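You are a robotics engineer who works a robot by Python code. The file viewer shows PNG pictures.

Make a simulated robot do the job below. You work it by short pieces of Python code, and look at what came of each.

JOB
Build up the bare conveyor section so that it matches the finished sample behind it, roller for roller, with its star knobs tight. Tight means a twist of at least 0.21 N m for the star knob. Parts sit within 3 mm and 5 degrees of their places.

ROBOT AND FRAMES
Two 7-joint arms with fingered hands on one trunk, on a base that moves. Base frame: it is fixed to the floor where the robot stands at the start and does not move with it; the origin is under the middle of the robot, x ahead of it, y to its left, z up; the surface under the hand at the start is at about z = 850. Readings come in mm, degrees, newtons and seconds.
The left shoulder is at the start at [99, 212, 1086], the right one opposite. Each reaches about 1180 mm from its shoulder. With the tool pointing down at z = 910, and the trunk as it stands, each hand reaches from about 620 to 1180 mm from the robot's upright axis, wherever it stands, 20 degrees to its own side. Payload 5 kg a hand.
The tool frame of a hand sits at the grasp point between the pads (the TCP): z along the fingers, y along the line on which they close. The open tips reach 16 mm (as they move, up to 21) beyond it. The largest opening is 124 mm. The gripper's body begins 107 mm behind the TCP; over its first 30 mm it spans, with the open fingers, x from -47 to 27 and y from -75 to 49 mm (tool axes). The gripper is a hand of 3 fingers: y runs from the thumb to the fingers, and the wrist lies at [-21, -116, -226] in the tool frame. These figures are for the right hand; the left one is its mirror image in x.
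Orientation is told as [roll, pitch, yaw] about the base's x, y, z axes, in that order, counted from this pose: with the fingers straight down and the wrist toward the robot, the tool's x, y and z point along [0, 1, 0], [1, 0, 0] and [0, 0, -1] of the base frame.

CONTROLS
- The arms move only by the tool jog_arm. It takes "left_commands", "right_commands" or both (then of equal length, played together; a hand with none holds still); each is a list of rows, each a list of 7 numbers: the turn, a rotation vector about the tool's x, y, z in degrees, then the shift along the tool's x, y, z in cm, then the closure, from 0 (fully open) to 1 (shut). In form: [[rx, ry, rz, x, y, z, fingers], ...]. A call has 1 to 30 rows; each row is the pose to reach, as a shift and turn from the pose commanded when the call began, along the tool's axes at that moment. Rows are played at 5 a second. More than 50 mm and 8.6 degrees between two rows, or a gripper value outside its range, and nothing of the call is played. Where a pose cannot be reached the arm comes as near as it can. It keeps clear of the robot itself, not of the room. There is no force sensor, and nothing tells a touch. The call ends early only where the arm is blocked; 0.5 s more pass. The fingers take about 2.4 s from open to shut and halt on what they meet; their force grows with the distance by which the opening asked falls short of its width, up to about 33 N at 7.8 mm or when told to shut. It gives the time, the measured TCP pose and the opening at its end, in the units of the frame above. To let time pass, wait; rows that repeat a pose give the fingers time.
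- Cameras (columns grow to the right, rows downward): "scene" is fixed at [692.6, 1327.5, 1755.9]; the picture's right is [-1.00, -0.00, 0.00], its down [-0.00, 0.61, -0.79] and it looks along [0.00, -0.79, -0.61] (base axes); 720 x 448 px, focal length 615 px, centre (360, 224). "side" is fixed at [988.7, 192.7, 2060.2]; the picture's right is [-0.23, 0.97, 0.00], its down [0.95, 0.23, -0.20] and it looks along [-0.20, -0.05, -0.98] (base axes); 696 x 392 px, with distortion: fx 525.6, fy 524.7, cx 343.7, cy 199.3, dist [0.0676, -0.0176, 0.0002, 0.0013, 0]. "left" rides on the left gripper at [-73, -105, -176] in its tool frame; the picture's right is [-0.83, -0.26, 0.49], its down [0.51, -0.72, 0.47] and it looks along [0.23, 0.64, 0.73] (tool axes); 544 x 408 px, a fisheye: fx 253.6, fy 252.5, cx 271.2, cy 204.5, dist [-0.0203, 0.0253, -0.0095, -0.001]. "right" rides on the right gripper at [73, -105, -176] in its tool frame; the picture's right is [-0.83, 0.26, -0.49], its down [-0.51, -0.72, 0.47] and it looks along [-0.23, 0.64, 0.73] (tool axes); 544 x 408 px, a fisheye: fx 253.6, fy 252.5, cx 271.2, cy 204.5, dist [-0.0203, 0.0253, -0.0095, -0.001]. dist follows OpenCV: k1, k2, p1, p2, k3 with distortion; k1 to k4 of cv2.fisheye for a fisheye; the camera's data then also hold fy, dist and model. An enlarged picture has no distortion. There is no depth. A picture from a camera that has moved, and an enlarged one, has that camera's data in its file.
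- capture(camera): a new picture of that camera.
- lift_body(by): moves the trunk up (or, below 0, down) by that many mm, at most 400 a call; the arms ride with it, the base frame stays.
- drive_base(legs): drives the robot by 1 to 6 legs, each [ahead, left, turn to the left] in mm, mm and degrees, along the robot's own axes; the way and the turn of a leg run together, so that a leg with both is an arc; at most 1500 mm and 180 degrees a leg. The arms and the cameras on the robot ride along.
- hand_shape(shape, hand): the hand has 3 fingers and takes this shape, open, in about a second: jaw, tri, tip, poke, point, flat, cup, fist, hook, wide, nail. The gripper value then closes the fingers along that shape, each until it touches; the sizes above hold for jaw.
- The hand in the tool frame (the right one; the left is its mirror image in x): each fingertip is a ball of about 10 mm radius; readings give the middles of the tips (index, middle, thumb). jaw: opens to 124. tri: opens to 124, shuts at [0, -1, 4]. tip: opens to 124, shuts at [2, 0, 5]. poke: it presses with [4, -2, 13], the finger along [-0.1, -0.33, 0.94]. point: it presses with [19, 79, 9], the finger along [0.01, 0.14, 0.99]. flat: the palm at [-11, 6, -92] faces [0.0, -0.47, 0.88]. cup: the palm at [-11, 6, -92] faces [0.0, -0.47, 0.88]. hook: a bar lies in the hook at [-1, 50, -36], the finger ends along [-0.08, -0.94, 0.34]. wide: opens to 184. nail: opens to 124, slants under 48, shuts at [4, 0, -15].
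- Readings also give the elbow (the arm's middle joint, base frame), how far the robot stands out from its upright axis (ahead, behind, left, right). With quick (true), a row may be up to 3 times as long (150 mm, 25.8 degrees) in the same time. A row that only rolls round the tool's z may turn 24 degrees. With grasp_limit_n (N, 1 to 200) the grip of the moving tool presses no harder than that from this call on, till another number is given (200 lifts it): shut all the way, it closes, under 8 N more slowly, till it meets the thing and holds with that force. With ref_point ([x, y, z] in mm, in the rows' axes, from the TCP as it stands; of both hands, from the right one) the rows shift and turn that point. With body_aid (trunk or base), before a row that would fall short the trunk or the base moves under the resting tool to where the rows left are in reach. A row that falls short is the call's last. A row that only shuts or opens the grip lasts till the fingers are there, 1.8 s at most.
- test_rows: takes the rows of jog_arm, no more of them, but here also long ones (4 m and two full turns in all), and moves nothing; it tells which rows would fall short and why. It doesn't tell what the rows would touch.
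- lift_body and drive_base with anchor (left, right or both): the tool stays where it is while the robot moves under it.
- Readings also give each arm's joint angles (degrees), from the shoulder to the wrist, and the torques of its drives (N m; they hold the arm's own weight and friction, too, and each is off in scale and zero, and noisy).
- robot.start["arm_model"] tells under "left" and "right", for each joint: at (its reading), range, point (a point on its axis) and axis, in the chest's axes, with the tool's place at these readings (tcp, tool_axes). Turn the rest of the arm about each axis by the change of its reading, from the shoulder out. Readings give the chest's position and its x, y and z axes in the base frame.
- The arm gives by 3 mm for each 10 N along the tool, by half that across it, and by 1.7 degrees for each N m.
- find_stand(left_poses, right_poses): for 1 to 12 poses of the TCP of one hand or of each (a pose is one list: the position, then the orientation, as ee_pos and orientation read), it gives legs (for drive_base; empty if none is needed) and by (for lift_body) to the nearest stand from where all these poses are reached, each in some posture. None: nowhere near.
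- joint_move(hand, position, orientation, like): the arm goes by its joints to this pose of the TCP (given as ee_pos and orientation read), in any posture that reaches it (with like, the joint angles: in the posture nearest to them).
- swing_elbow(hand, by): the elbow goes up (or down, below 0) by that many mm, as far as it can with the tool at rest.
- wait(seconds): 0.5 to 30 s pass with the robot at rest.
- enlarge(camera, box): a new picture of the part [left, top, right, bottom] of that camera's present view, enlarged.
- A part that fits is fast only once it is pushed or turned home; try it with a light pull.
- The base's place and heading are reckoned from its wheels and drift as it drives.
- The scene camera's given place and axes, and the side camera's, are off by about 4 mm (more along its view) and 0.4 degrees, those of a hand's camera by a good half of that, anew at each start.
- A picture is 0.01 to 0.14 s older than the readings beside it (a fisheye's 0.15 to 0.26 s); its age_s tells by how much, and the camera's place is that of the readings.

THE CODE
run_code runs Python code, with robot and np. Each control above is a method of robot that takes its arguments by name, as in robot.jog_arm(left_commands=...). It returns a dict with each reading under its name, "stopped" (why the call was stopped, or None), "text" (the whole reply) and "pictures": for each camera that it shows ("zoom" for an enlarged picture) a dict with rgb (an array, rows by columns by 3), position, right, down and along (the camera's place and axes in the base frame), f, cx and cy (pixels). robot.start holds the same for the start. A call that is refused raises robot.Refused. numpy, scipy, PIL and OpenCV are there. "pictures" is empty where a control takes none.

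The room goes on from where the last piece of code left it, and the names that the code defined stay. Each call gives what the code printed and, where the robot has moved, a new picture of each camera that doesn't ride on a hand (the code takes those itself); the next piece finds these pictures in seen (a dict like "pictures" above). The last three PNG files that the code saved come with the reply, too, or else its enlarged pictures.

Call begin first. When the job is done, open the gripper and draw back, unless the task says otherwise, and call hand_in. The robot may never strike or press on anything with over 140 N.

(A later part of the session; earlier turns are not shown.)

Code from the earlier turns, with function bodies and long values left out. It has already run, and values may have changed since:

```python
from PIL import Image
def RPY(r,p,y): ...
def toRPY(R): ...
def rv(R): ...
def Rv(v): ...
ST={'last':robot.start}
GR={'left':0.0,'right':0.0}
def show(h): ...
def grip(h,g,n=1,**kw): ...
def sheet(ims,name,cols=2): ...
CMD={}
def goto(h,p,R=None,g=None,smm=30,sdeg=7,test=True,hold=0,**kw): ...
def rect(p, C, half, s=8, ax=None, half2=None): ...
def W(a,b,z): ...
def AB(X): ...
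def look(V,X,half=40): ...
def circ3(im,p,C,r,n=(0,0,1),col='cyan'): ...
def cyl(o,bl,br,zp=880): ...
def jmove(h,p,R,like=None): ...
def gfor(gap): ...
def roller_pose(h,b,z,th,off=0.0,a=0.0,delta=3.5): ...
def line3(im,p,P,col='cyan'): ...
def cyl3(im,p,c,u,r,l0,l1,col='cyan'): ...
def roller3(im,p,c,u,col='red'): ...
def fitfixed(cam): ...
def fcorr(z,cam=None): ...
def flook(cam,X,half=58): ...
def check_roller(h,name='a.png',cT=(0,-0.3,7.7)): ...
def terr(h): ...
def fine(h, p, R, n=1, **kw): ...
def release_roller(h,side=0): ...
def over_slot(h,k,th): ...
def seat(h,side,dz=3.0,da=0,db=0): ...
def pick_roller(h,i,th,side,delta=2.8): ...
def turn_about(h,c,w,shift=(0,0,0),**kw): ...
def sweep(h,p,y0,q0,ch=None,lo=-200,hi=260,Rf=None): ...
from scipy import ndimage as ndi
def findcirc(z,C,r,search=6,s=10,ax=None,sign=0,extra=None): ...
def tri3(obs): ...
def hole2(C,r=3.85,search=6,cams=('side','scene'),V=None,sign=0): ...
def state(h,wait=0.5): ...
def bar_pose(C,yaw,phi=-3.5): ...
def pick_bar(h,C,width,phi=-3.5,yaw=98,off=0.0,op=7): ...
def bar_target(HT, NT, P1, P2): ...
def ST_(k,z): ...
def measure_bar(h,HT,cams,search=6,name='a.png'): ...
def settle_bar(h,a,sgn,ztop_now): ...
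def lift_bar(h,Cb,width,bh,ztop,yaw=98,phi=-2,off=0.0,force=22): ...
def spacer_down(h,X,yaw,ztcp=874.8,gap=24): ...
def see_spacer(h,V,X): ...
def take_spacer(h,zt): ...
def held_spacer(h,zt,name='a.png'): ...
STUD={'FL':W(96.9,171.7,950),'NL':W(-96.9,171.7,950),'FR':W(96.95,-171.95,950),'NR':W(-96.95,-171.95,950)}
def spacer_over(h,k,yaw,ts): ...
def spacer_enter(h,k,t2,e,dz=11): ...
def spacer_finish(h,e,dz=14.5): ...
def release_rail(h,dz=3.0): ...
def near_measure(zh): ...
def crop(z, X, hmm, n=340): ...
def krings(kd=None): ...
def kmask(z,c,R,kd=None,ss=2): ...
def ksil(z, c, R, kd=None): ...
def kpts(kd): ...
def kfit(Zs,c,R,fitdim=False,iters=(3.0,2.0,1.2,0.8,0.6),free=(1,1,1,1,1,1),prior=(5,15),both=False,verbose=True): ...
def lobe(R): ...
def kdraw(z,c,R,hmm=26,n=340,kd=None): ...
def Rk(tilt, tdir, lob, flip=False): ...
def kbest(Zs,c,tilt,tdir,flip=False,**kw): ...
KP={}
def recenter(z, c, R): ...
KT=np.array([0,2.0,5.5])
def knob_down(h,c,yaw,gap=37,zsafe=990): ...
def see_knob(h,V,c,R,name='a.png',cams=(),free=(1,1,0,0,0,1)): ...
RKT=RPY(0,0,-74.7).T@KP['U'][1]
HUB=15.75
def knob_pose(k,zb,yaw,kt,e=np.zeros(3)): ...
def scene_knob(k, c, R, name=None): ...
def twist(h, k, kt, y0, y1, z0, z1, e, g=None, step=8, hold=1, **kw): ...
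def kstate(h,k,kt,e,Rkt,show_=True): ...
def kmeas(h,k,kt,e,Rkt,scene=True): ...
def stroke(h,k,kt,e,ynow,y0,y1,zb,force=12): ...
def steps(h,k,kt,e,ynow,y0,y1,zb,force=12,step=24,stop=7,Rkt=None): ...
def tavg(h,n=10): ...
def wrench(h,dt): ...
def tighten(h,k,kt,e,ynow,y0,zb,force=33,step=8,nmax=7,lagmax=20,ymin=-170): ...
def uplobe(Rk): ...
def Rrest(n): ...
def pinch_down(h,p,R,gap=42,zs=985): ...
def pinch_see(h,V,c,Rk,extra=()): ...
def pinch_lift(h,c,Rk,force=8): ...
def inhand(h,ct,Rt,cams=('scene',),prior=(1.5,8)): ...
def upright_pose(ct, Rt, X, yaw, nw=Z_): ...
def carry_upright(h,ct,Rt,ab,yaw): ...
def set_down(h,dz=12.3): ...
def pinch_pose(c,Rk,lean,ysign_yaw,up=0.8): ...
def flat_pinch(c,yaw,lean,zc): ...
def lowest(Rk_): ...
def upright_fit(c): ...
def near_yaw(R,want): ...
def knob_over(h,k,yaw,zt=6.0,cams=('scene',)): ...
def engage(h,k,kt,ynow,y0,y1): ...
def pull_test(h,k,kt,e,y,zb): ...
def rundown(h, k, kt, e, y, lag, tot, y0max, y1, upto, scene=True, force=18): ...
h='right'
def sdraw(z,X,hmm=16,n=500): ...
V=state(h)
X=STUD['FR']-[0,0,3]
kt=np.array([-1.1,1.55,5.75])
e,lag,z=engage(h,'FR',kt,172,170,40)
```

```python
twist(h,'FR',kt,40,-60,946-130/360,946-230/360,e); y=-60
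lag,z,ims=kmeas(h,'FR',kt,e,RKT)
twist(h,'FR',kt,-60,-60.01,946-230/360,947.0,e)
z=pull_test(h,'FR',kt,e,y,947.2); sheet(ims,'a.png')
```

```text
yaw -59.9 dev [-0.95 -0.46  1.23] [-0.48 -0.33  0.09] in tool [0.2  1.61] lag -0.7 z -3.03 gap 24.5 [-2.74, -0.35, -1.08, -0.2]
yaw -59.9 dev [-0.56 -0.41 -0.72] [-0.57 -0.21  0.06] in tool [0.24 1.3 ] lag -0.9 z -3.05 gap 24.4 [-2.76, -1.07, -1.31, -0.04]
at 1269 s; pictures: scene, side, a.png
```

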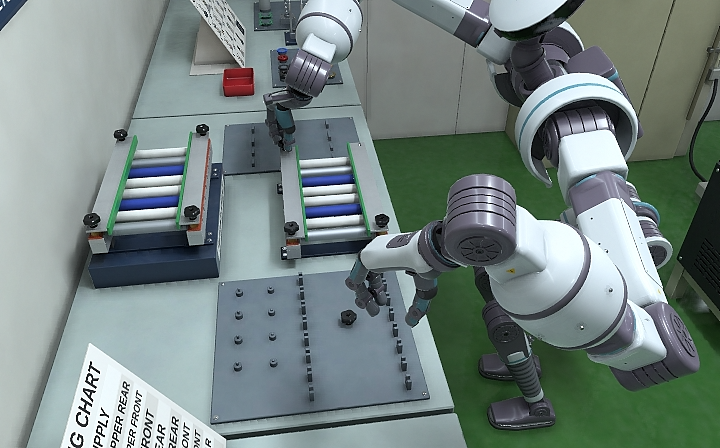

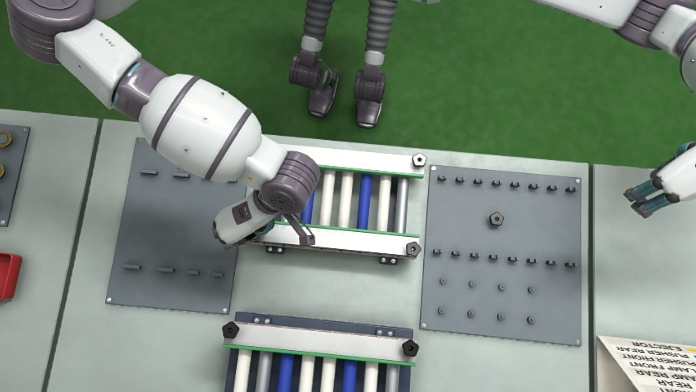

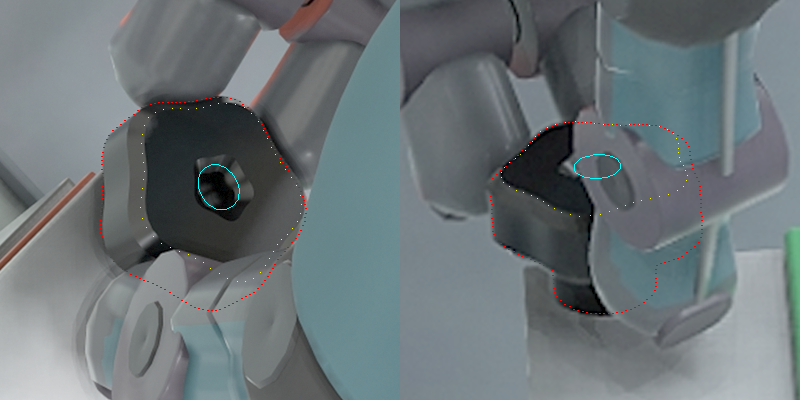

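```python
kt=np.array([-0.3,1.5,6.2]); e=np.array([0.5,0.9,-0.3]); tot=230; lag=-0.7
y,lag,tot=rundown(h,'FR',kt,e,y,lag,tot,170,-50,880)
print(y,lag,tot)
```

```text
yaw -50.1 dev [0.73 0.51 0.98] [-0.16 -0.08 -0.08] in tool [0.16 0.96] lag -0.5 z -3.46 gap 22.8 [-2.46, -0.71, -1.27, -0.25]
   turned 436 expected z -3.56
yaw -50.1 dev [-0.06  0.42  1.66] [ 0.06 -0.25 -0.07] in tool [-0.05  0.89] lag -0.1 z -4.24 gap 23.1 [-3.12, -0.52, -1.52, -0.3]
   turned 651 expected z -4.16
yaw -50.0 dev [-0.36 -0.04 -0.2 ] [-0.12 -0.2   0.03] in tool [0.62 1.23] lag 0.2 z -4.8 gap 24.1 [-2.01, -0.71, -0.96, -0.13]
   turned 867 expected z -4.76
-50 0.15142043093050006 867.1485795690696
at 1317 s; pictures: scene, side, a.png
```

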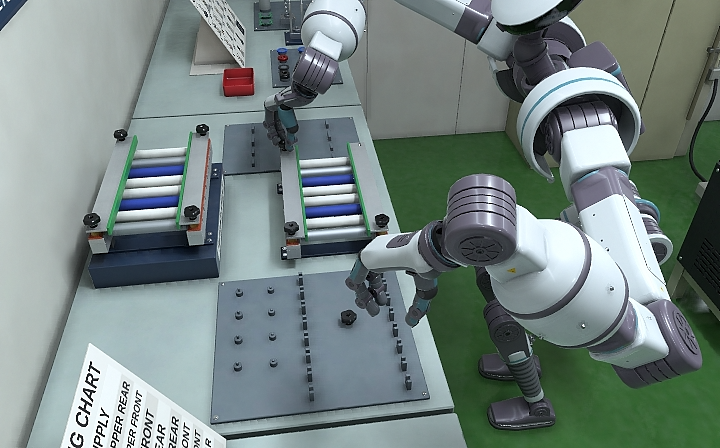

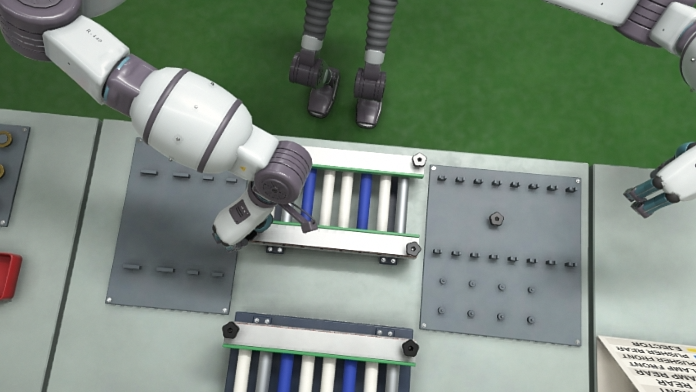

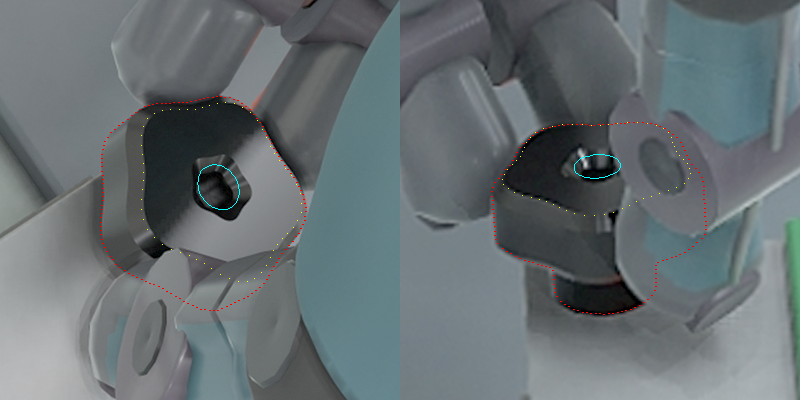

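```python
y,lag,tot=rundown(h,'FR',kt,e,y,lag,tot,170,-50,1090)
y,lag,tot=rundown(h,'FR',kt,e,y,lag,tot,170,20,1400)
print(y,lag,tot)
```

```text
yaw -49.7 dev [-0.47  0.29  0.7 ] [-0.06 -0.24  0.25] in tool [0.68 1.33] lag 1.7 z -5.4 gap 24.4 [-1.94, -1.27, -0.83, 0.01]
   turned 1082 expected z -5.35
yaw 20.1 dev [ 0.46 -0.36  0.62] [-0.26 -0.33  0.12] in tool [0.5  0.62] lag 1.3 z -5.75 gap 22.9 [-3.31, -1.04, 0.41, -0.18]
   turned 1228 expected z -5.76
yaw 20.3 dev [0.37 0.1  1.27] [ 0.21 -0.05  0.29] in tool [0.22 0.45] lag 1.2 z -6.11 gap 22.7 [-1.74, -1.19, 0.24, -0.18]
   turned 1372 expected z -6.16
yaw 137.6 dev [-0.31 -0.15  0.67] [-0.15  0.05  0.26] in tool [0.14 0.8 ] lag 1.4 z -6.22 gap 23.3 [1.94, 1.18, 0.25, 0.03]
   turned 1399 expected z -6.23
137.30000000000004 1.435787608784068 1398.564212391216
at 1367 s; pictures: scene, side, a.png
```

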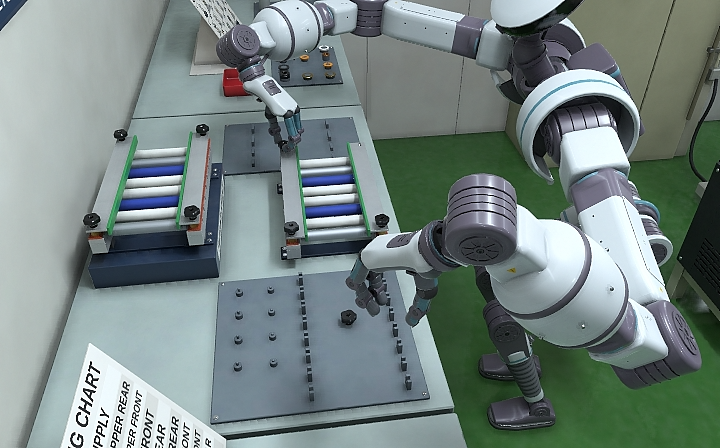

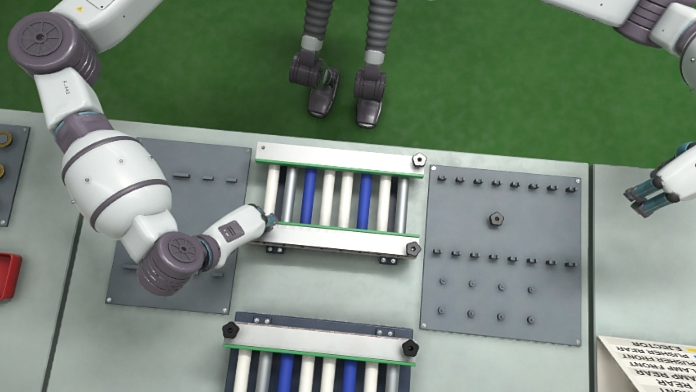

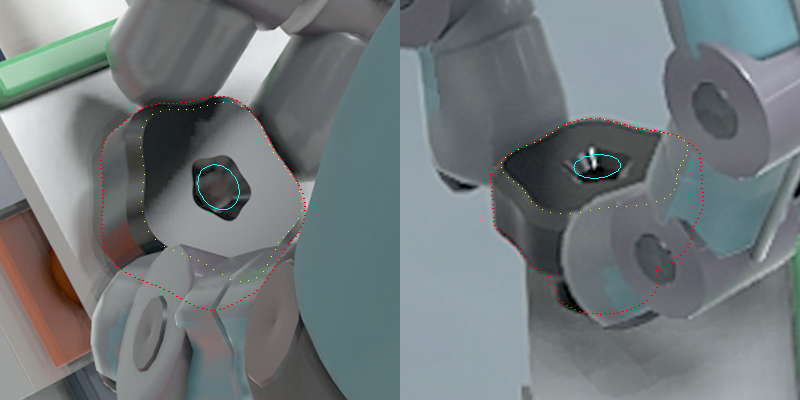

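```python
kt=np.array([-0.1,1.3,5.7]); zb=947.65-tot/360
a_prev=y+lag
y,zb,lag=tighten(h,'FR',kt,e,y,y+lag,zb,step=19,nmax=4,lagmax=12,ymin=55)
tot+=a_prev-(y+lag); print(tot,y,lag,zb)
a_prev=y+lag
y,zb,lag=tighten(h,'FR',kt,e,y,y+lag+72,zb-0.1,step=15,nmax=5,lagmax=12,ymin=55)
tot+=a_prev+72-(y+lag); print(tot,y,lag,zb)
```

```text
yaw 138.8 dev [ 0.77  0.6  -0.18] [-0.01 -0.01  0.03] in tool [0.43 1.56] lag -0.7 z 0.0 gap 21.5 [2.37, 1.41, 0.2, 0.1]
yaw 120.2 dev [0.1  0.62 0.02] [-0.23  0.21  0.47] in tool [0.63 1.19] lag -6.8 z 0.0 gap 20.7 [1.65, 1.09, 0.47, 0.13]
    knob turned 25.2
yaw 101.0 dev [ 1.01  0.6  -0.25] [0.04 0.13 0.26] in tool [0.93 1.2 ] lag -8.5 z 0.0 gap 21.1 [0.65, 1.13, 0.91, 0.06]
    knob turned 45.9
yaw 82.0 dev [1.26 0.23 0.27] [-0.12 -0.    0.27] in tool [0.6  1.92] lag -1.4 z 0.0 gap 20.6 [1.18, 1.09, 1.45, 0.17]
    knob turned 57.7
yaw 63.1 dev [ 1.02  0.13 -0.34] [-0.07  0.16  0.31] in tool [0.59 1.3 ] lag 1.7 z 0.0 gap 21.0 [-1.86, 0.25, 1.87, 0.17]
    knob turned 73.6
yaw 63.0 dev [ 0.83  0.05 -0.29] [0.01 0.12 0.31] in tool [0.56 1.4 ] lag 1.7 z 0.0 gap 21.7 [-1.25, 0.21, 1.76, 0.08]
torque change [ 2.26  1.34  1.02 -0.29 -0.09  0.21  0.07] wrench (array([-0.25, -1.24,  2.95,  0.03, -0.06, -0.12]), np.float64(0.10879717932739882)) [0.01 0.12 0.11 0.04 0.23 0.17]
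yaw 62.9 dev [ 0.77 -0.66  0.67] [-0.05  0.09  0.15] in tool [1.03 0.96] lag 2.3 z 0.0 gap 37.2 [-0.81, 0.38, 1.49, -0.03]
knob at 65.02241544056136
1472.2775845594388 62.73578760878411 2.2866278317772526 943.659543854469
yaw 137.1 dev [ 1.1  0.1 -0.5] [-0.08 -0.06  0.06] in tool [0.09 1.95] lag -0.2 z 0.0 gap 21.8 [2.51, 1.83, 0.42, -0.02]
yaw 122.1 dev [ 0.77 -0.96  0.3 ] [-0.05  0.04  0.1 ] in tool [0.12 2.06] lag -3.7 z 0.0 gap 20.9 [2.34, 2.19, 1.5, 0.08]
    knob turned 18.6
yaw 107.4 dev [ 0.   -1.37  0.01] [-0.05 -0.1   0.36] in tool [0.54 1.78] lag -6.4 z 0.0 gap 20.4 [1.49, 1.53, 2.04, 0.02]
    knob turned 36.2
yaw 92.3 dev [ 0.42 -1.04  0.06] [0.03 0.13 0.3 ] in tool [0.51 1.65] lag -6.5 z 0.0 gap 20.2 [1.11, 1.72, 2.6, 0.15]
    knob turned 51.3
yaw 77.4 dev [ 0.   -0.42 -0.17] [-0.04 -0.07  0.42] in tool [0.24 1.73] lag -2.9 z 0.0 gap 19.8 [-0.09, 0.8, 2.4, 0.18]
    knob turned 62.8
yaw 62.6 dev [ 0.45 -0.15  0.14] [-0.11  0.1   0.58] in tool [-0.1   1.95] lag 5.8 z 0.0 gap 19.8 [-2.22, -0.14, 2.34, 0.16]
    knob turned 69.0
yaw 62.6 dev [ 0.71 -0.11  0.21] [-0.08  0.15  0.55] in tool [-0.07  1.84] lag 4.6 z 0.0 gap 19.9 [-2.83, -0.01, 2.27, 0.22]
torque change [ 1.69 -0.01  1.77 -1.65 -0.21  0.82  0.12] wrench (array([ 2.78,  1.27,  2.18,  0.02,  0.03, -0.14]), np.float64(0.10917518076224227)) [0.17 0.12 0.28 0.08 0.18 0.23]
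yaw 62.2 dev [ 0.55 -0.12  0.93] [-0.07  0.13  0.16] in tool [0.32 1.09] lag 5.6 z 0.0 gap 40.0 [0.04, 0.33, 1.6, 0.15]
knob at 67.58078470361704
1541.719215296383 62.02241544056136 5.558369263055681 943.4553771878021
at 1414 s; pictures: scene, side, a.png
```

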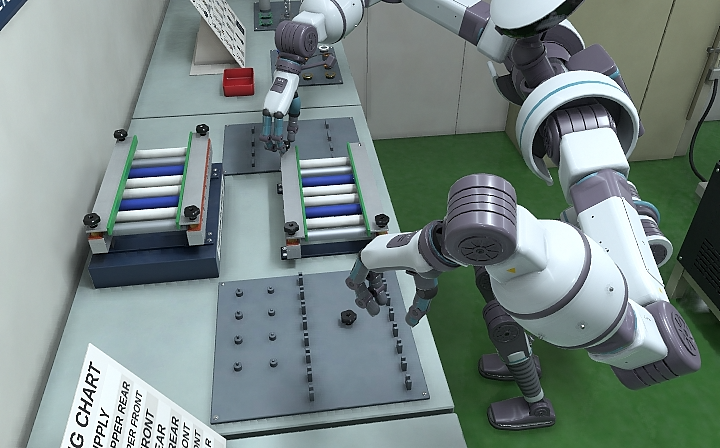

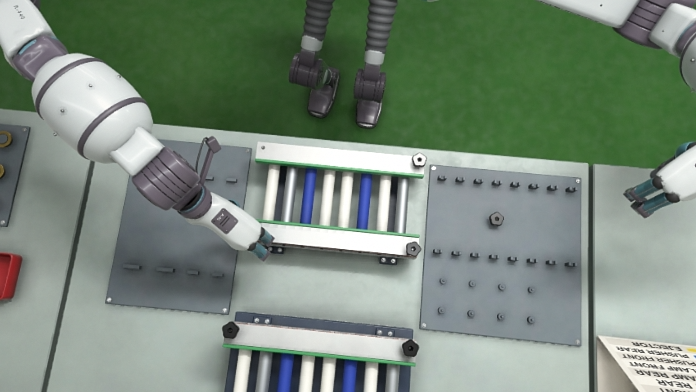

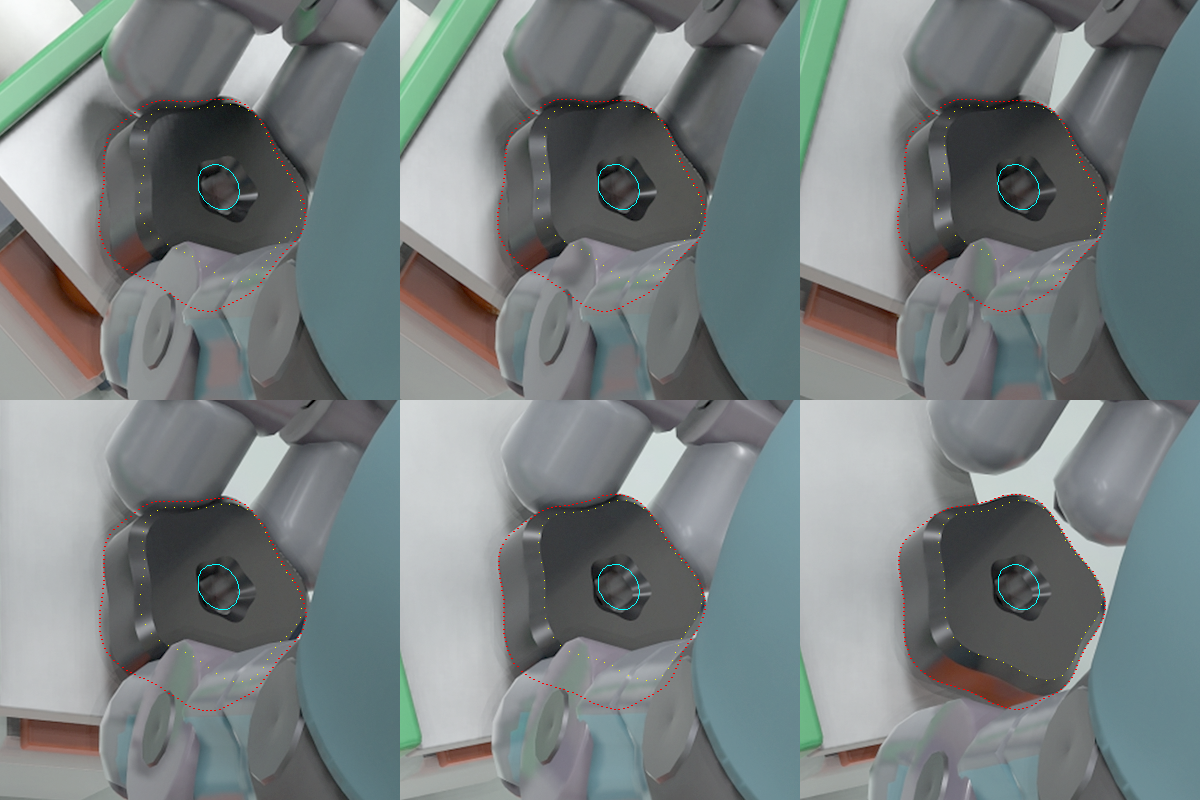

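```python
def kmeas2(h,k,kt,e,lag0):
    V=state(h); T=V['T']; X=STUD[k].copy(); X[2]=959.3; c=T[0]+T[1]@kt; c=(c+X)/2
    z=look(V,c,40); g=ndi.gaussian_filter(np.log(np.asarray(z['rgb']).astype(float).mean(2)+25),0.9); best=None
    for l0 in(lag0,lag0+5,lag0+10):
        c1,R1=kfit([z],c,T[1]@Rv([0,0,-l0])@RKT,iters=(1.2,0.8,0.6),free=(1,1,0,0,0,1),prior=(1.0,15),verbose=False)
        P,N=ksil(z,c1,R1); f=lambda Q:ndi.map_coordinates(g,[Q[:,1],Q[:,0]],order=1,mode='nearest'); sc=np.sqrt(np.clip(f(P+N)-f(P-N),0,0.3)).sum()
        if best is None or sc>best[0]: best=(sc,c1,R1)
    sc,c1,R1=best; lag=(np.degrees(np.arctan2(*(T[1].T@R1[:,0])[[0,1]]))+36)%72-36; da=rv(T[1]@CMD[h][1].T); gap=ST['last'][h+'_finger_gap']
    print('yaw',round(toRPY(T[1])[2],1),'dev',T[0]-CMD[h][0]-e,da,'lag',round(lag,1),'gap',gap,ST['last'][h+'_joint torques'][3:])
    return lag,da[2],gap,kdraw(z,c1,R1,30,400)
def tighten2(h,k,kt,e,ynow,y0,zb,step=8,nmax=7,lagmax=14,windmax=1.15,ymin=55):
    grip(h,gfor(38),1)
    twist(h,k,kt,ynow,y0+6,zb,zb,e,g=gfor(38),step=8.4,hold=0); twist(h,k,kt,y0+6,y0,zb,zb,e,g=gfor(38))
    grip(h,1.0,3,grasp_limit_n=33); lag,w,gap,I=kmeas2(h,k,kt,e,-3); y=y0; a0=y+lag; IM=[I]
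    for i in range(nmax):
        if y-step<ymin: break
        twist(h,k,kt,y,y-step,zb,zb-step/720,e); y-=step; zb-=step/720
        lag,w,gap,I=kmeas2(h,k,kt,e,max(lag-2,2)); print('    knob turned',round(a0-y-lag,1)); IM.append(I)
        if lag>lagmax or w>windmax or gap<15: break
    m1,s1,Tq=tavg(h,6); lag2,w,gap,I=kmeas2(h,k,kt,e,lag-4); grip(h,gfor(38),1); m0,s0,_=tavg(h,8)
    print('torque change',m1-m0,'wrench',wrench(h,m1-m0))
    lag,w,gap,I=kmeas2(h,k,kt,e,lag2-5); sheet(IM[-7:]+[I],'a.png',4); print('knob at',y+lag); return y,zb,lag
a_prev=y+lag
y,zb,lag=tighten2(h,'FR',kt,e,y,y+lag+72,zb-0.1,step=10,nmax=6)
tot+=a_prev+72-(y+lag); print(tot,y,lag,zb)
```

```text
yaw 139.7 dev [0.97 0.35 0.38] [-0.12 -0.06  0.13] lag -0.3 gap 23.8 [2.48, 1.52, 0.27, 0.14]
yaw 130.0 dev [ 0.27 -1.15  0.16] [-0.14  0.09  0.45] lag -0.6 gap 21.5 [1.72, 1.49, 0.96, 0.23]
    knob turned 10.3
yaw 120.5 dev [-0.05 -0.31 -0.43] [-0.21 -0.21  0.88] lag -3.1 gap 21.2 [0.89, 1.21, 1.07, 0.16]
    knob turned 22.8
yaw 110.3 dev [ 0.41 -0.37  0.27] [-0.37  0.01  0.68] lag 11.7 gap 20.9 [-0.59, 1.04, 1.81, 0.17]
    knob turned 18.1
yaw 100.6 dev [ 0.11 -0.45  0.41] [-0.13  0.16  1.06] lag 19.1 gap 20.8 [0.45, 1.16, 1.36, 0.26]
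    knob turned 20.7
yaw 100.6 dev [ 0.36 -0.45  0.32] [-0.13  0.16  1.06] lag 18.7 gap 21.0 [1.84, 1.32, 1.03, 0.3]
torque change [ 0.19 -0.26  0.33 -0.    0.09  0.24  0.29] wrench (array([-0.24,  0.73,  0.3 , -0.03, -0.02, -0.33]), np.float64(0.10017676831306545))
yaw 100.0 dev [-0.05 -0.38  0.45] [-0.09  0.16  0.37] lag 7.4 gap 40.0 [1.68, 1.07, 1.04, 0.12]
knob at 107.01977536812541
1574.2802246318747 99.58078470361704 7.438990664508367 943.2998216322464
at 1435 s; pictures: scene, side, a.png
```

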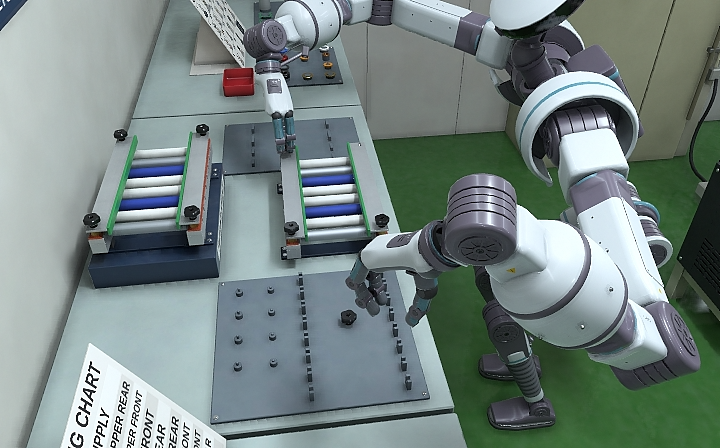

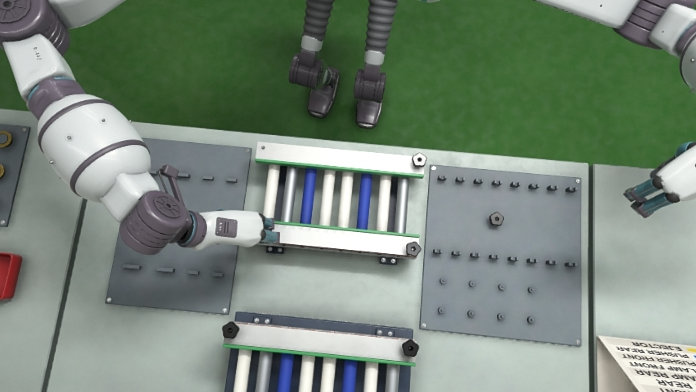

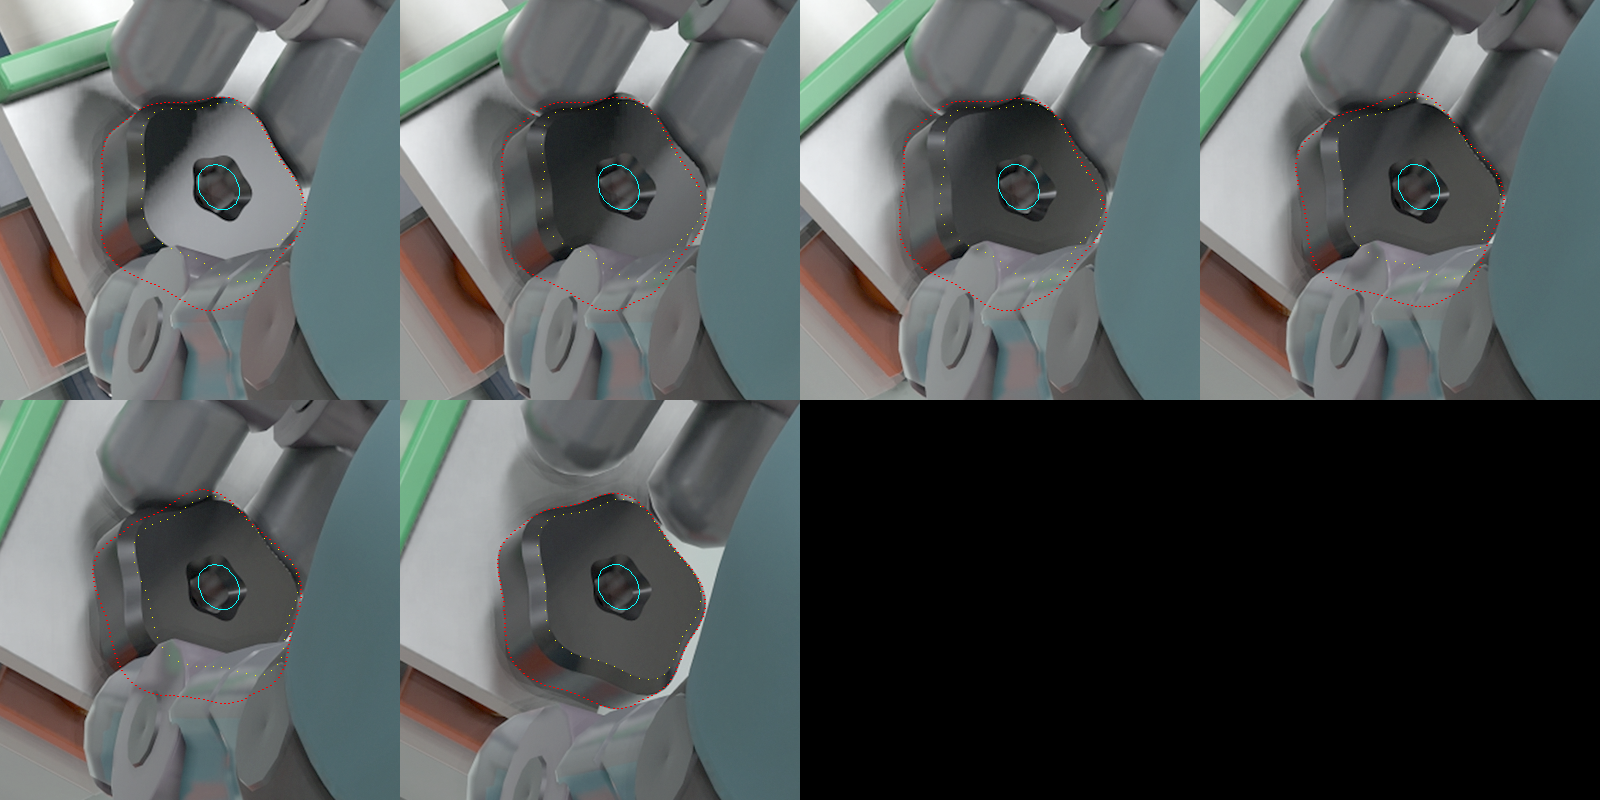

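```python
a_prev=y+lag
y,zb,lag=tighten2(h,'FR',kt,e,y,y+lag,zb-0.2,step=9,nmax=4,lagmax=30,windmax=1.45)
tot+=a_prev-(y+lag); print(tot,y,lag,zb)
```

```text
yaw 107.3 dev [ 0.8  -0.16 -0.3 ] [-0.16  0.    0.24] lag -1.7 gap 24.6 [1.34, 1.14, 1.02, 0.05]
yaw 98.7 dev [ 0.05 -0.64  0.4 ] [-0.13  0.19  0.7 ] lag 6.4 gap 21.1 [0.58, 0.9, 1.74, 0.07]
    knob turned 0.9
yaw 89.8 dev [-0.22 -0.4   0.06] [-0.03 -0.17  0.75] lag 11.7 gap 21.1 [-0.98, 0.45, 1.77, 0.25]
    knob turned 4.6
yaw 80.9 dev [ 0.81 -0.66  0.23] [0.   0.05 0.88] lag 7.9 gap 21.1 [-0.05, 0.68, 1.54, 0.31]
    knob turned 17.4
yaw 72.0 dev [ 1.1  -0.77  0.11] [ 0.01 -0.21  1.  ] lag 8.1 gap 21.1 [-0.5, 0.41, 1.7, 0.4]
    knob turned 26.1
yaw 72.0 dev [ 1.26 -0.74  0.21] [ 0.01 -0.21  0.99] lag 6.3 gap 20.8 [0.48, 0.63, 1.15, 0.38]
torque change [-0.42  0.23  0.12  0.34  0.14 -0.07  0.41] wrench (array([-1.21,  0.16, -0.07, -0.02, -0.04, -0.48]), np.float64(0.10706979413346358))
yaw 71.3 dev [ 0.62 -0.27  0.51] [ 0.01 -0.31  0.28] lag 7.9 gap 38.0 [-0.02, 0.45, 1.48, 0.15]
knob at 78.88416094185533
1602.4158390581447 71.01977536812541 7.864385573729919 943.0498216322462
at 1454 s; pictures: scene, side, a.png
```

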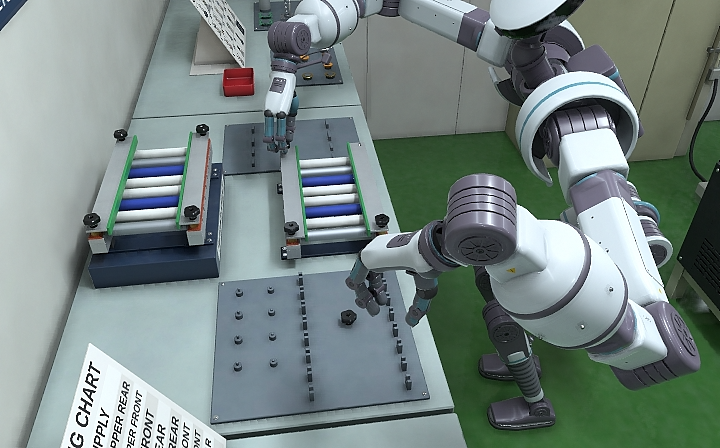

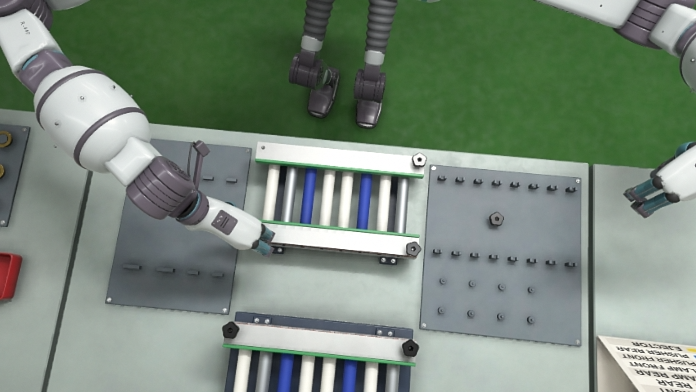

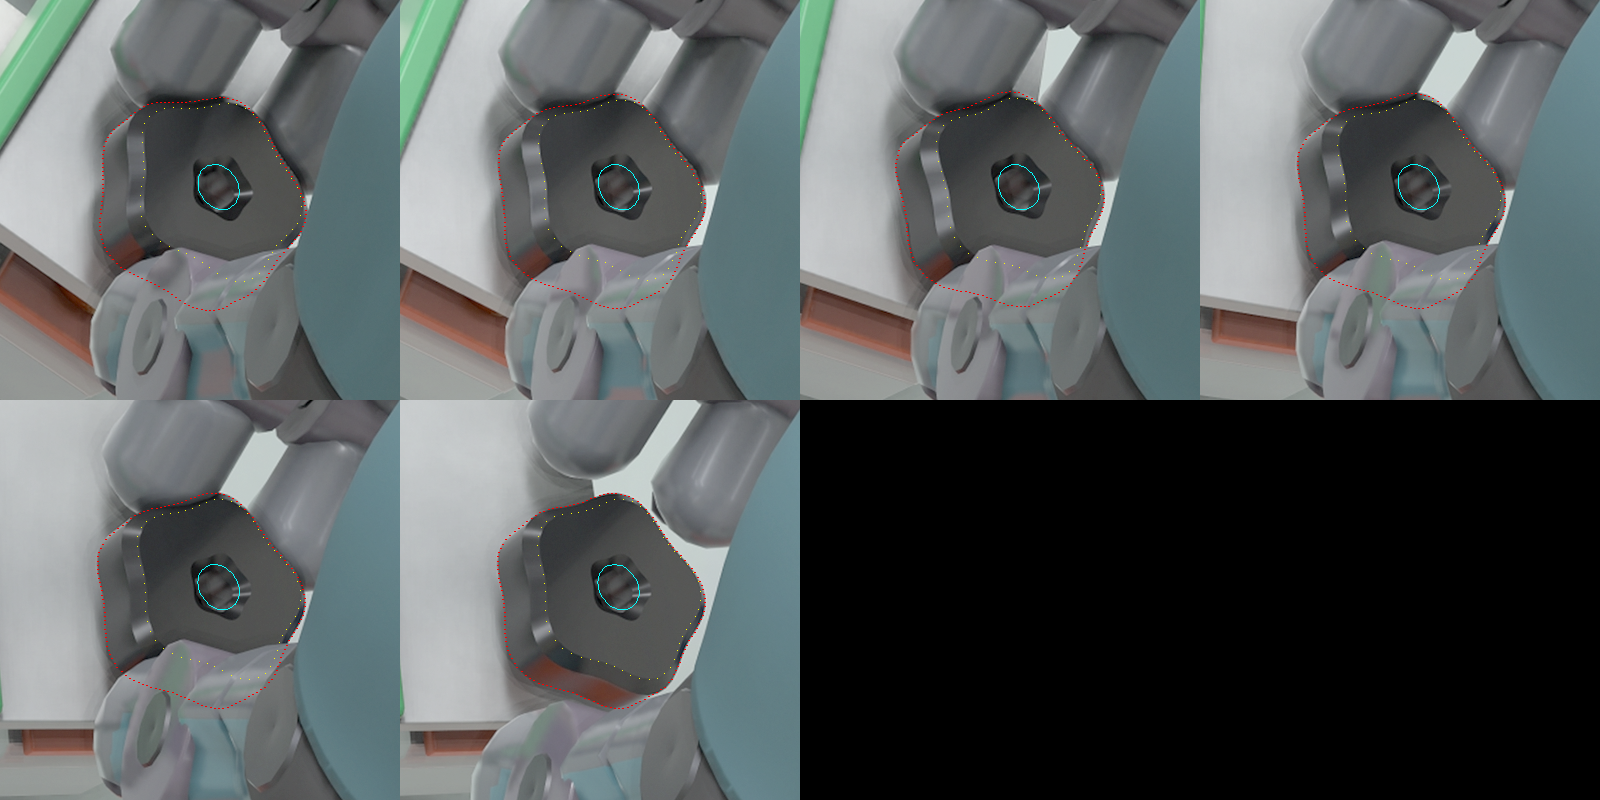

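```python
a_prev=y+lag
y,zb,lag=tighten2(h,'FR',kt,e,y,y+lag,943.2,step=7,nmax=4,lagmax=13.5,windmax=1.35,ymin=50)
tot+=a_prev-(y+lag); print(tot,y,lag,zb)
```

```text
yaw 78.9 dev [ 0.19 -0.73  0.04] [-0.03 -0.17 -0.03] lag 0.0 gap 22.9 [0.37, 0.67, 1.42, 0.0]
yaw 72.5 dev [ 0.59 -0.81  0.54] [-0.03 -0.11  0.6 ] lag 6.4 gap 19.9 [-0.55, 0.17, 1.5, 0.06]
    knob turned 0.7
yaw 65.5 dev [-0.36  0.28  0.4 ] [0.12 0.05 0.62] lag 11.3 gap 19.0 [-1.38, -0.15, 1.7, 0.31]
    knob turned 2.8
yaw 58.8 dev [0.57 0.09 0.72] [0.21 0.07 0.95] lag 10.1 gap 18.9 [-0.39, -0.2, 1.71, 0.31]
    knob turned 11.0
yaw 51.9 dev [-0.13  0.37  0.8 ] [-0.04  0.18  1.01] lag 9.4 gap 19.0 [-0.43, 0.15, 1.32, 0.39]
    knob turned 18.6
yaw 52.0 dev [-0.21  0.5   0.78] [-0.03  0.17  1.07] lag 8.7 gap 19.0 [-0.83, -0.04, 1.4, 0.52]
torque change [-0.77  0.23  0.3   0.26  0.21 -0.21  0.53] wrench (array([-1.29,  0.31, -0.13, -0.03, -0.03, -0.64]), np.float64(0.1058938334074807))
yaw 51.0 dev [ 0.07 -0.03  0.96] [-0.04  0.1   0.1 ] lag 10.7 gap 39.0 [-0.07, -0.14, 1.66, -0.07]
knob at 61.61981185138691
1619.680188148613 50.88416094185533 10.735650909531586 943.1611111111113
at 1472 s; pictures: scene, side, a.png
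```

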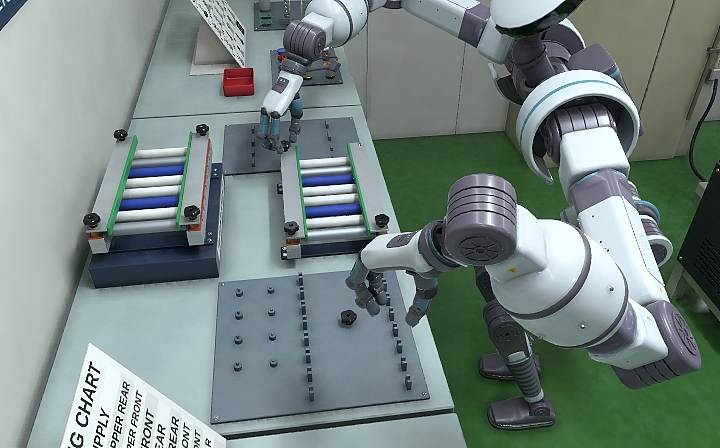

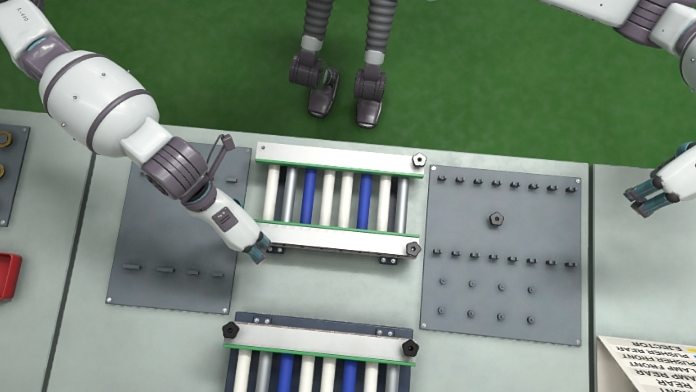

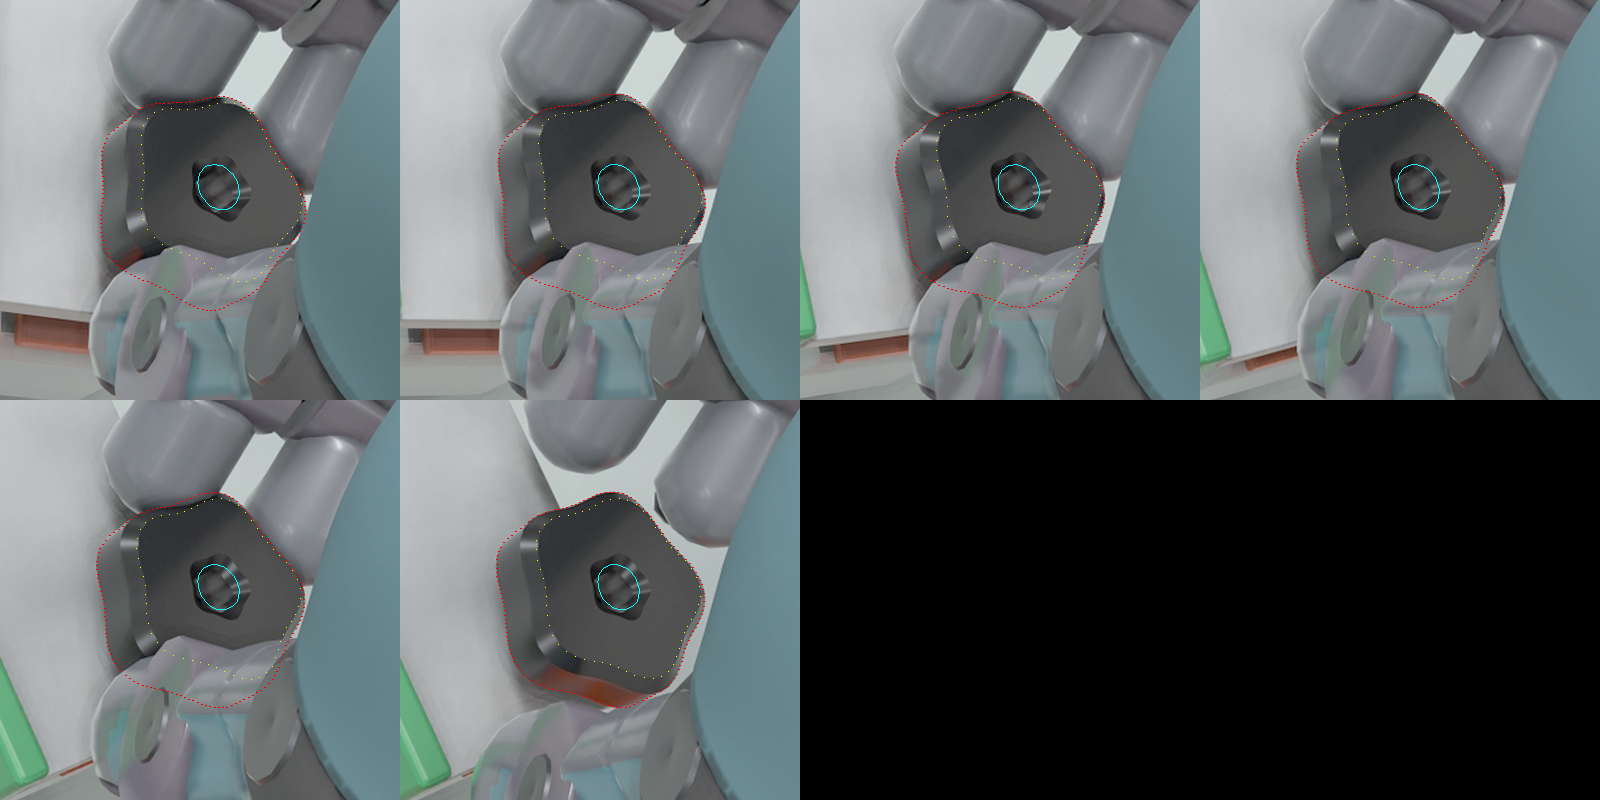

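```python
p,R=CMD[h]; goto(h,p+[0,0,30],R,smm=8); goto(h,p+[0,0,80],R)
goto(h,W(0,200,1050),[0,0,90]); show(h)
o,I=upright_fit(KP['S1'][0]); print(AB(o[0]),lobe(o[1]),o[0]-KP['S1'][0])
X=STUD['FR'].copy(); X[2]=943.2+HUB
for yw in (115.1,43.1):
    R=RPY(0,0,yw); p=KP['S1'][0]-R@KT; pc,Rc=CMD[h]
    rows=[list(rv(Rc.T@R))+list(Rc.T@(q-pc)/10)+[GR[h]] for q in(np.r_[p[:2],1020],p+[0,0,30],p)]
    print(yw,robot.test_rows(right_commands=[[float(x) for x in w] for w in rows])['text'])
```

```text
right [734.0, 319.3, 1049.1] [-0.2, 0.2, 89.9] gap 39.0 q [141.0, 7.4, -89.3, 94.3, 108.2, -54.7, -3.1] t 1477.9
fit [  0.35 364.32 874.65] axis [0. 0. 1.] tilt 0.0 lobe 43.1 inl 209 / 280 
[  0.35 364.32 874.65] 43.052965335558255 [-0.01 -0.01  0.01]
115.1 every row is in reach
right fingertips at the last pose, as now bent (base frame): [[689.0, 499.0, 874.0], [711.0, 509.0, 874.0], [726.0, 451.0, 875.0]]
43.1 every row is in reach
right fingertips at the last pose, as now bent (base frame): [[723.0, 508.0, 874.0], [740.0, 489.0, 874.0], [689.0, 458.0, 875.0]]
at 1478 s; pictures: scene, side, 3043_zoom.png, 3044_zoom.png
```

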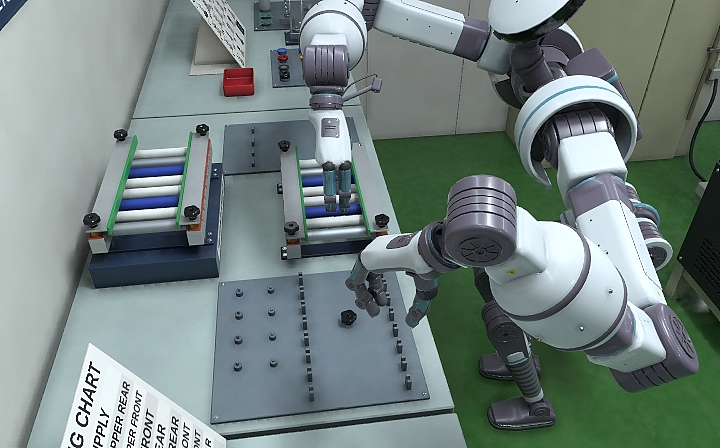

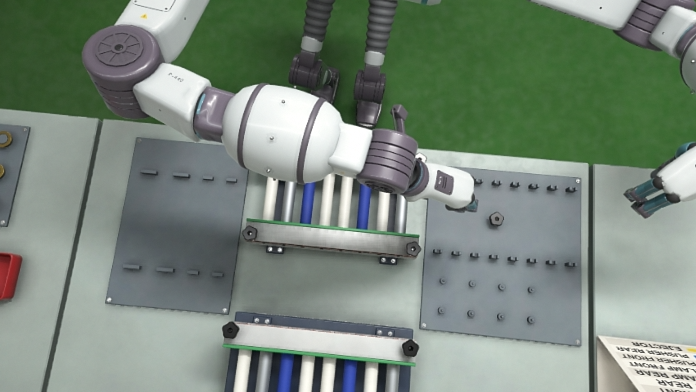

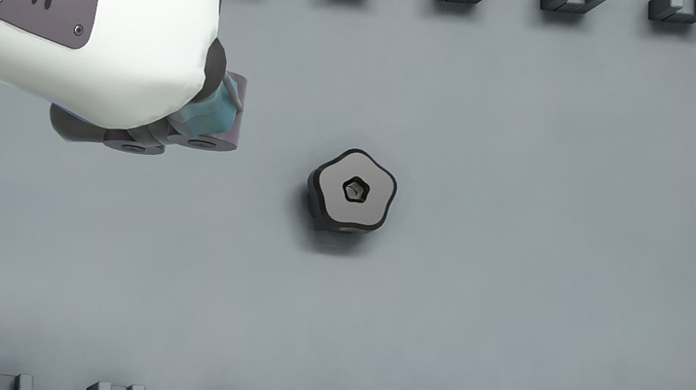

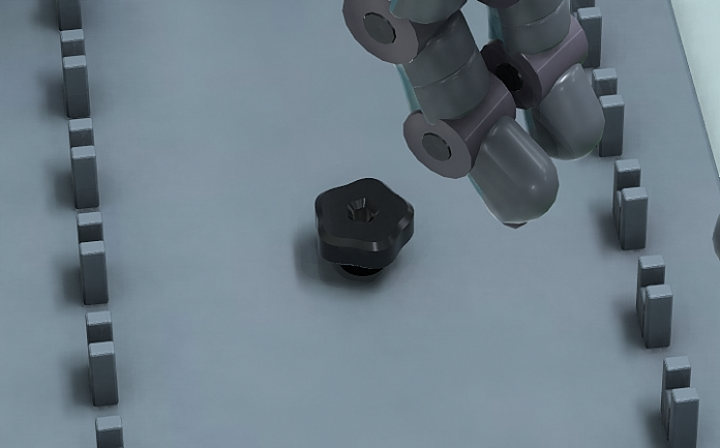

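```python
KP['S1']=o; yaw=near_yaw(KP['S1'][1],110)
goto(h,W(0.4,364,1040),[0,0,yaw],g=gfor(37)); show(h); print(ST['last']['right_elbow'] if 'right_elbow' in ST['last'] else [k for k in ST['last']])
V=knob_down(h,KP['S1'][0]+[0,0,0.6],yaw); c1,R1=see_knob(h,V,*KP['S1'],cams=('scene',)); show(h)
```

```text
right [712.1, 479.7, 1039.1] [0.0, 0.2, 115.3] gap 38.0 q [134.7, -16.1, -85.1, 64.4, 119.7, -65.7, -37.1] t 1480.2
[682.8, -44.9, 1214.3]
down: off [ 0.24 -0.38 -0.8 ] 38.0 [[11.8, 27.9, 4.3], [-12.4, 28.9, 3.8], [0.7, -28.2, 3.7]]
fit [  0.4  363.83 874.65] axis [0. 0. 1.] tilt 0.0 lobe 39.4 inl 86 / 140 
in tool [0.16 1.99 5.29] lobe vs y -3.739080266902434
right [712.5, 477.4, 880.4] [-0.1, 0.3, 115.2] gap 38.0 q [122.8, -15.1, -92.4, 67.6, 112.2, -57.4, -39.3] t 1485.5
at 1486 s; pictures: scene, side, a.png
```

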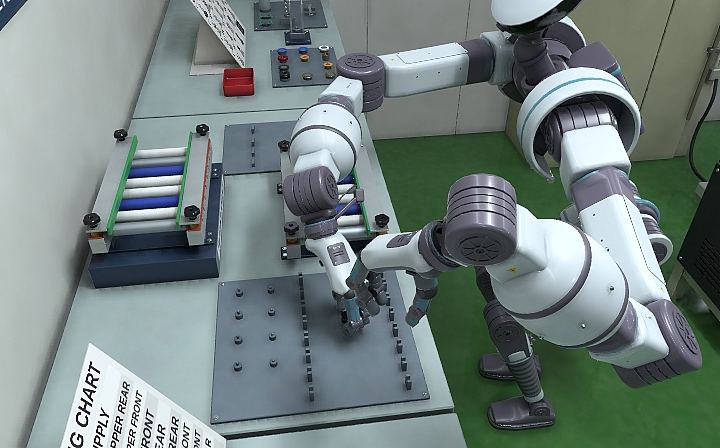

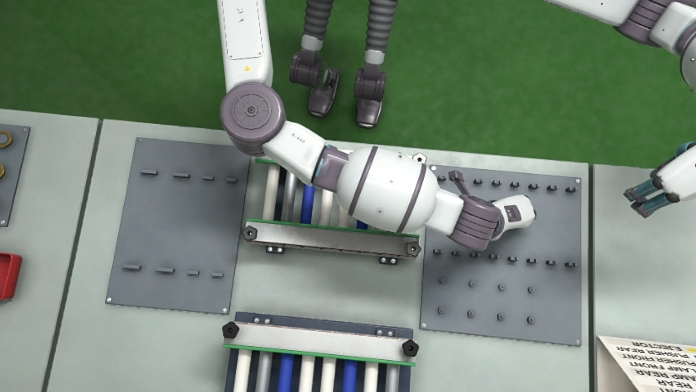

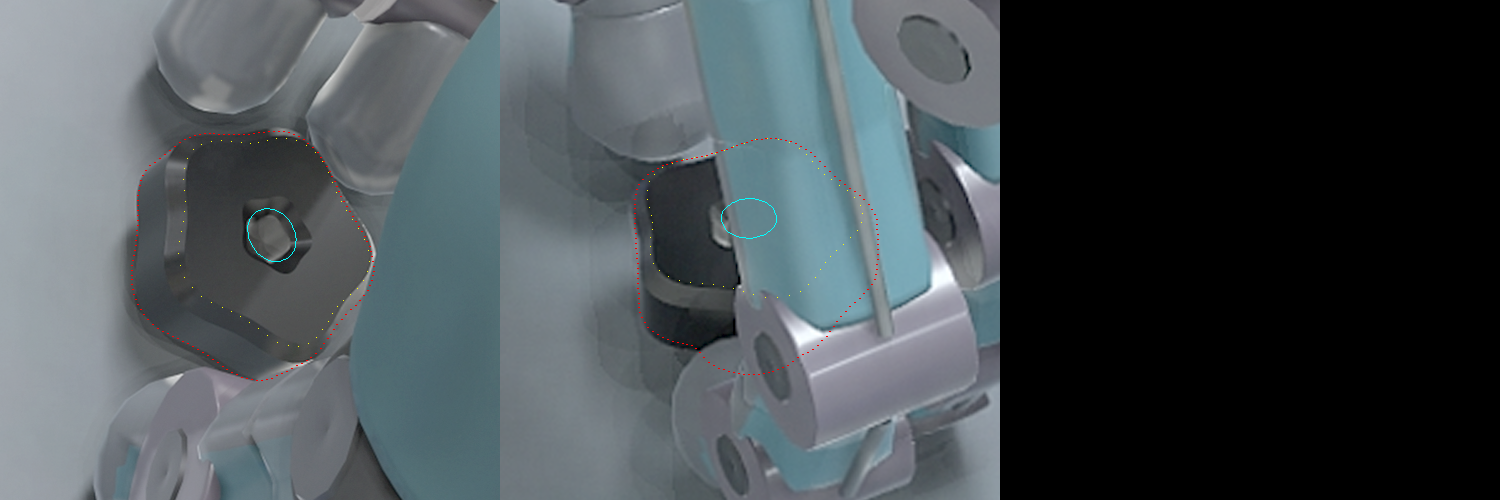

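```python
p,R=CMD[h]; goto(h,p+[0,0,0.4],R,hold=1,test=False)
kt=knob_over('right','NR',178,zt=5.7)
V=state(h); X=STUD['NR']-[0,0,3]
sheet([sdraw(look(V,X,25),X),sdraw(flook('scene',X,30),X)],'b.png',2)
print(sweep(h,CMD[h][0]-[0,0,15],178,ST['last']['right_joint angles'],lo=20,hi=260))
```

```text
25.6 [[12.3, 20.3, 4.9], [-11.9, 22.0, 5.3], [0.3, -23.4, 3.4]]
right [692.4, -66.1, 983.1] [0.2, 0.0, 178.2] gap 21.7 q [123.4, 34.9, -79.3, 108.3, 130.1, -106.8, -95.5] t 1496.5
fit [ -94.62 -162.75  982.96] axis [-0.    0.01  1.  ] tilt 0.5 lobe 35.9 inl 116 / 280 
in tool [-10.24   1.58   0.35] [-0.  0. -1.]
13:1 28:3 43:5 58:8 73:13 88:17 103:21 118:25 133:29 148:25 163:21 178:18 193:15 208:13 223:11 238:9 253:6
at 1498 s; pictures: scene, side, a.png, b.png
```

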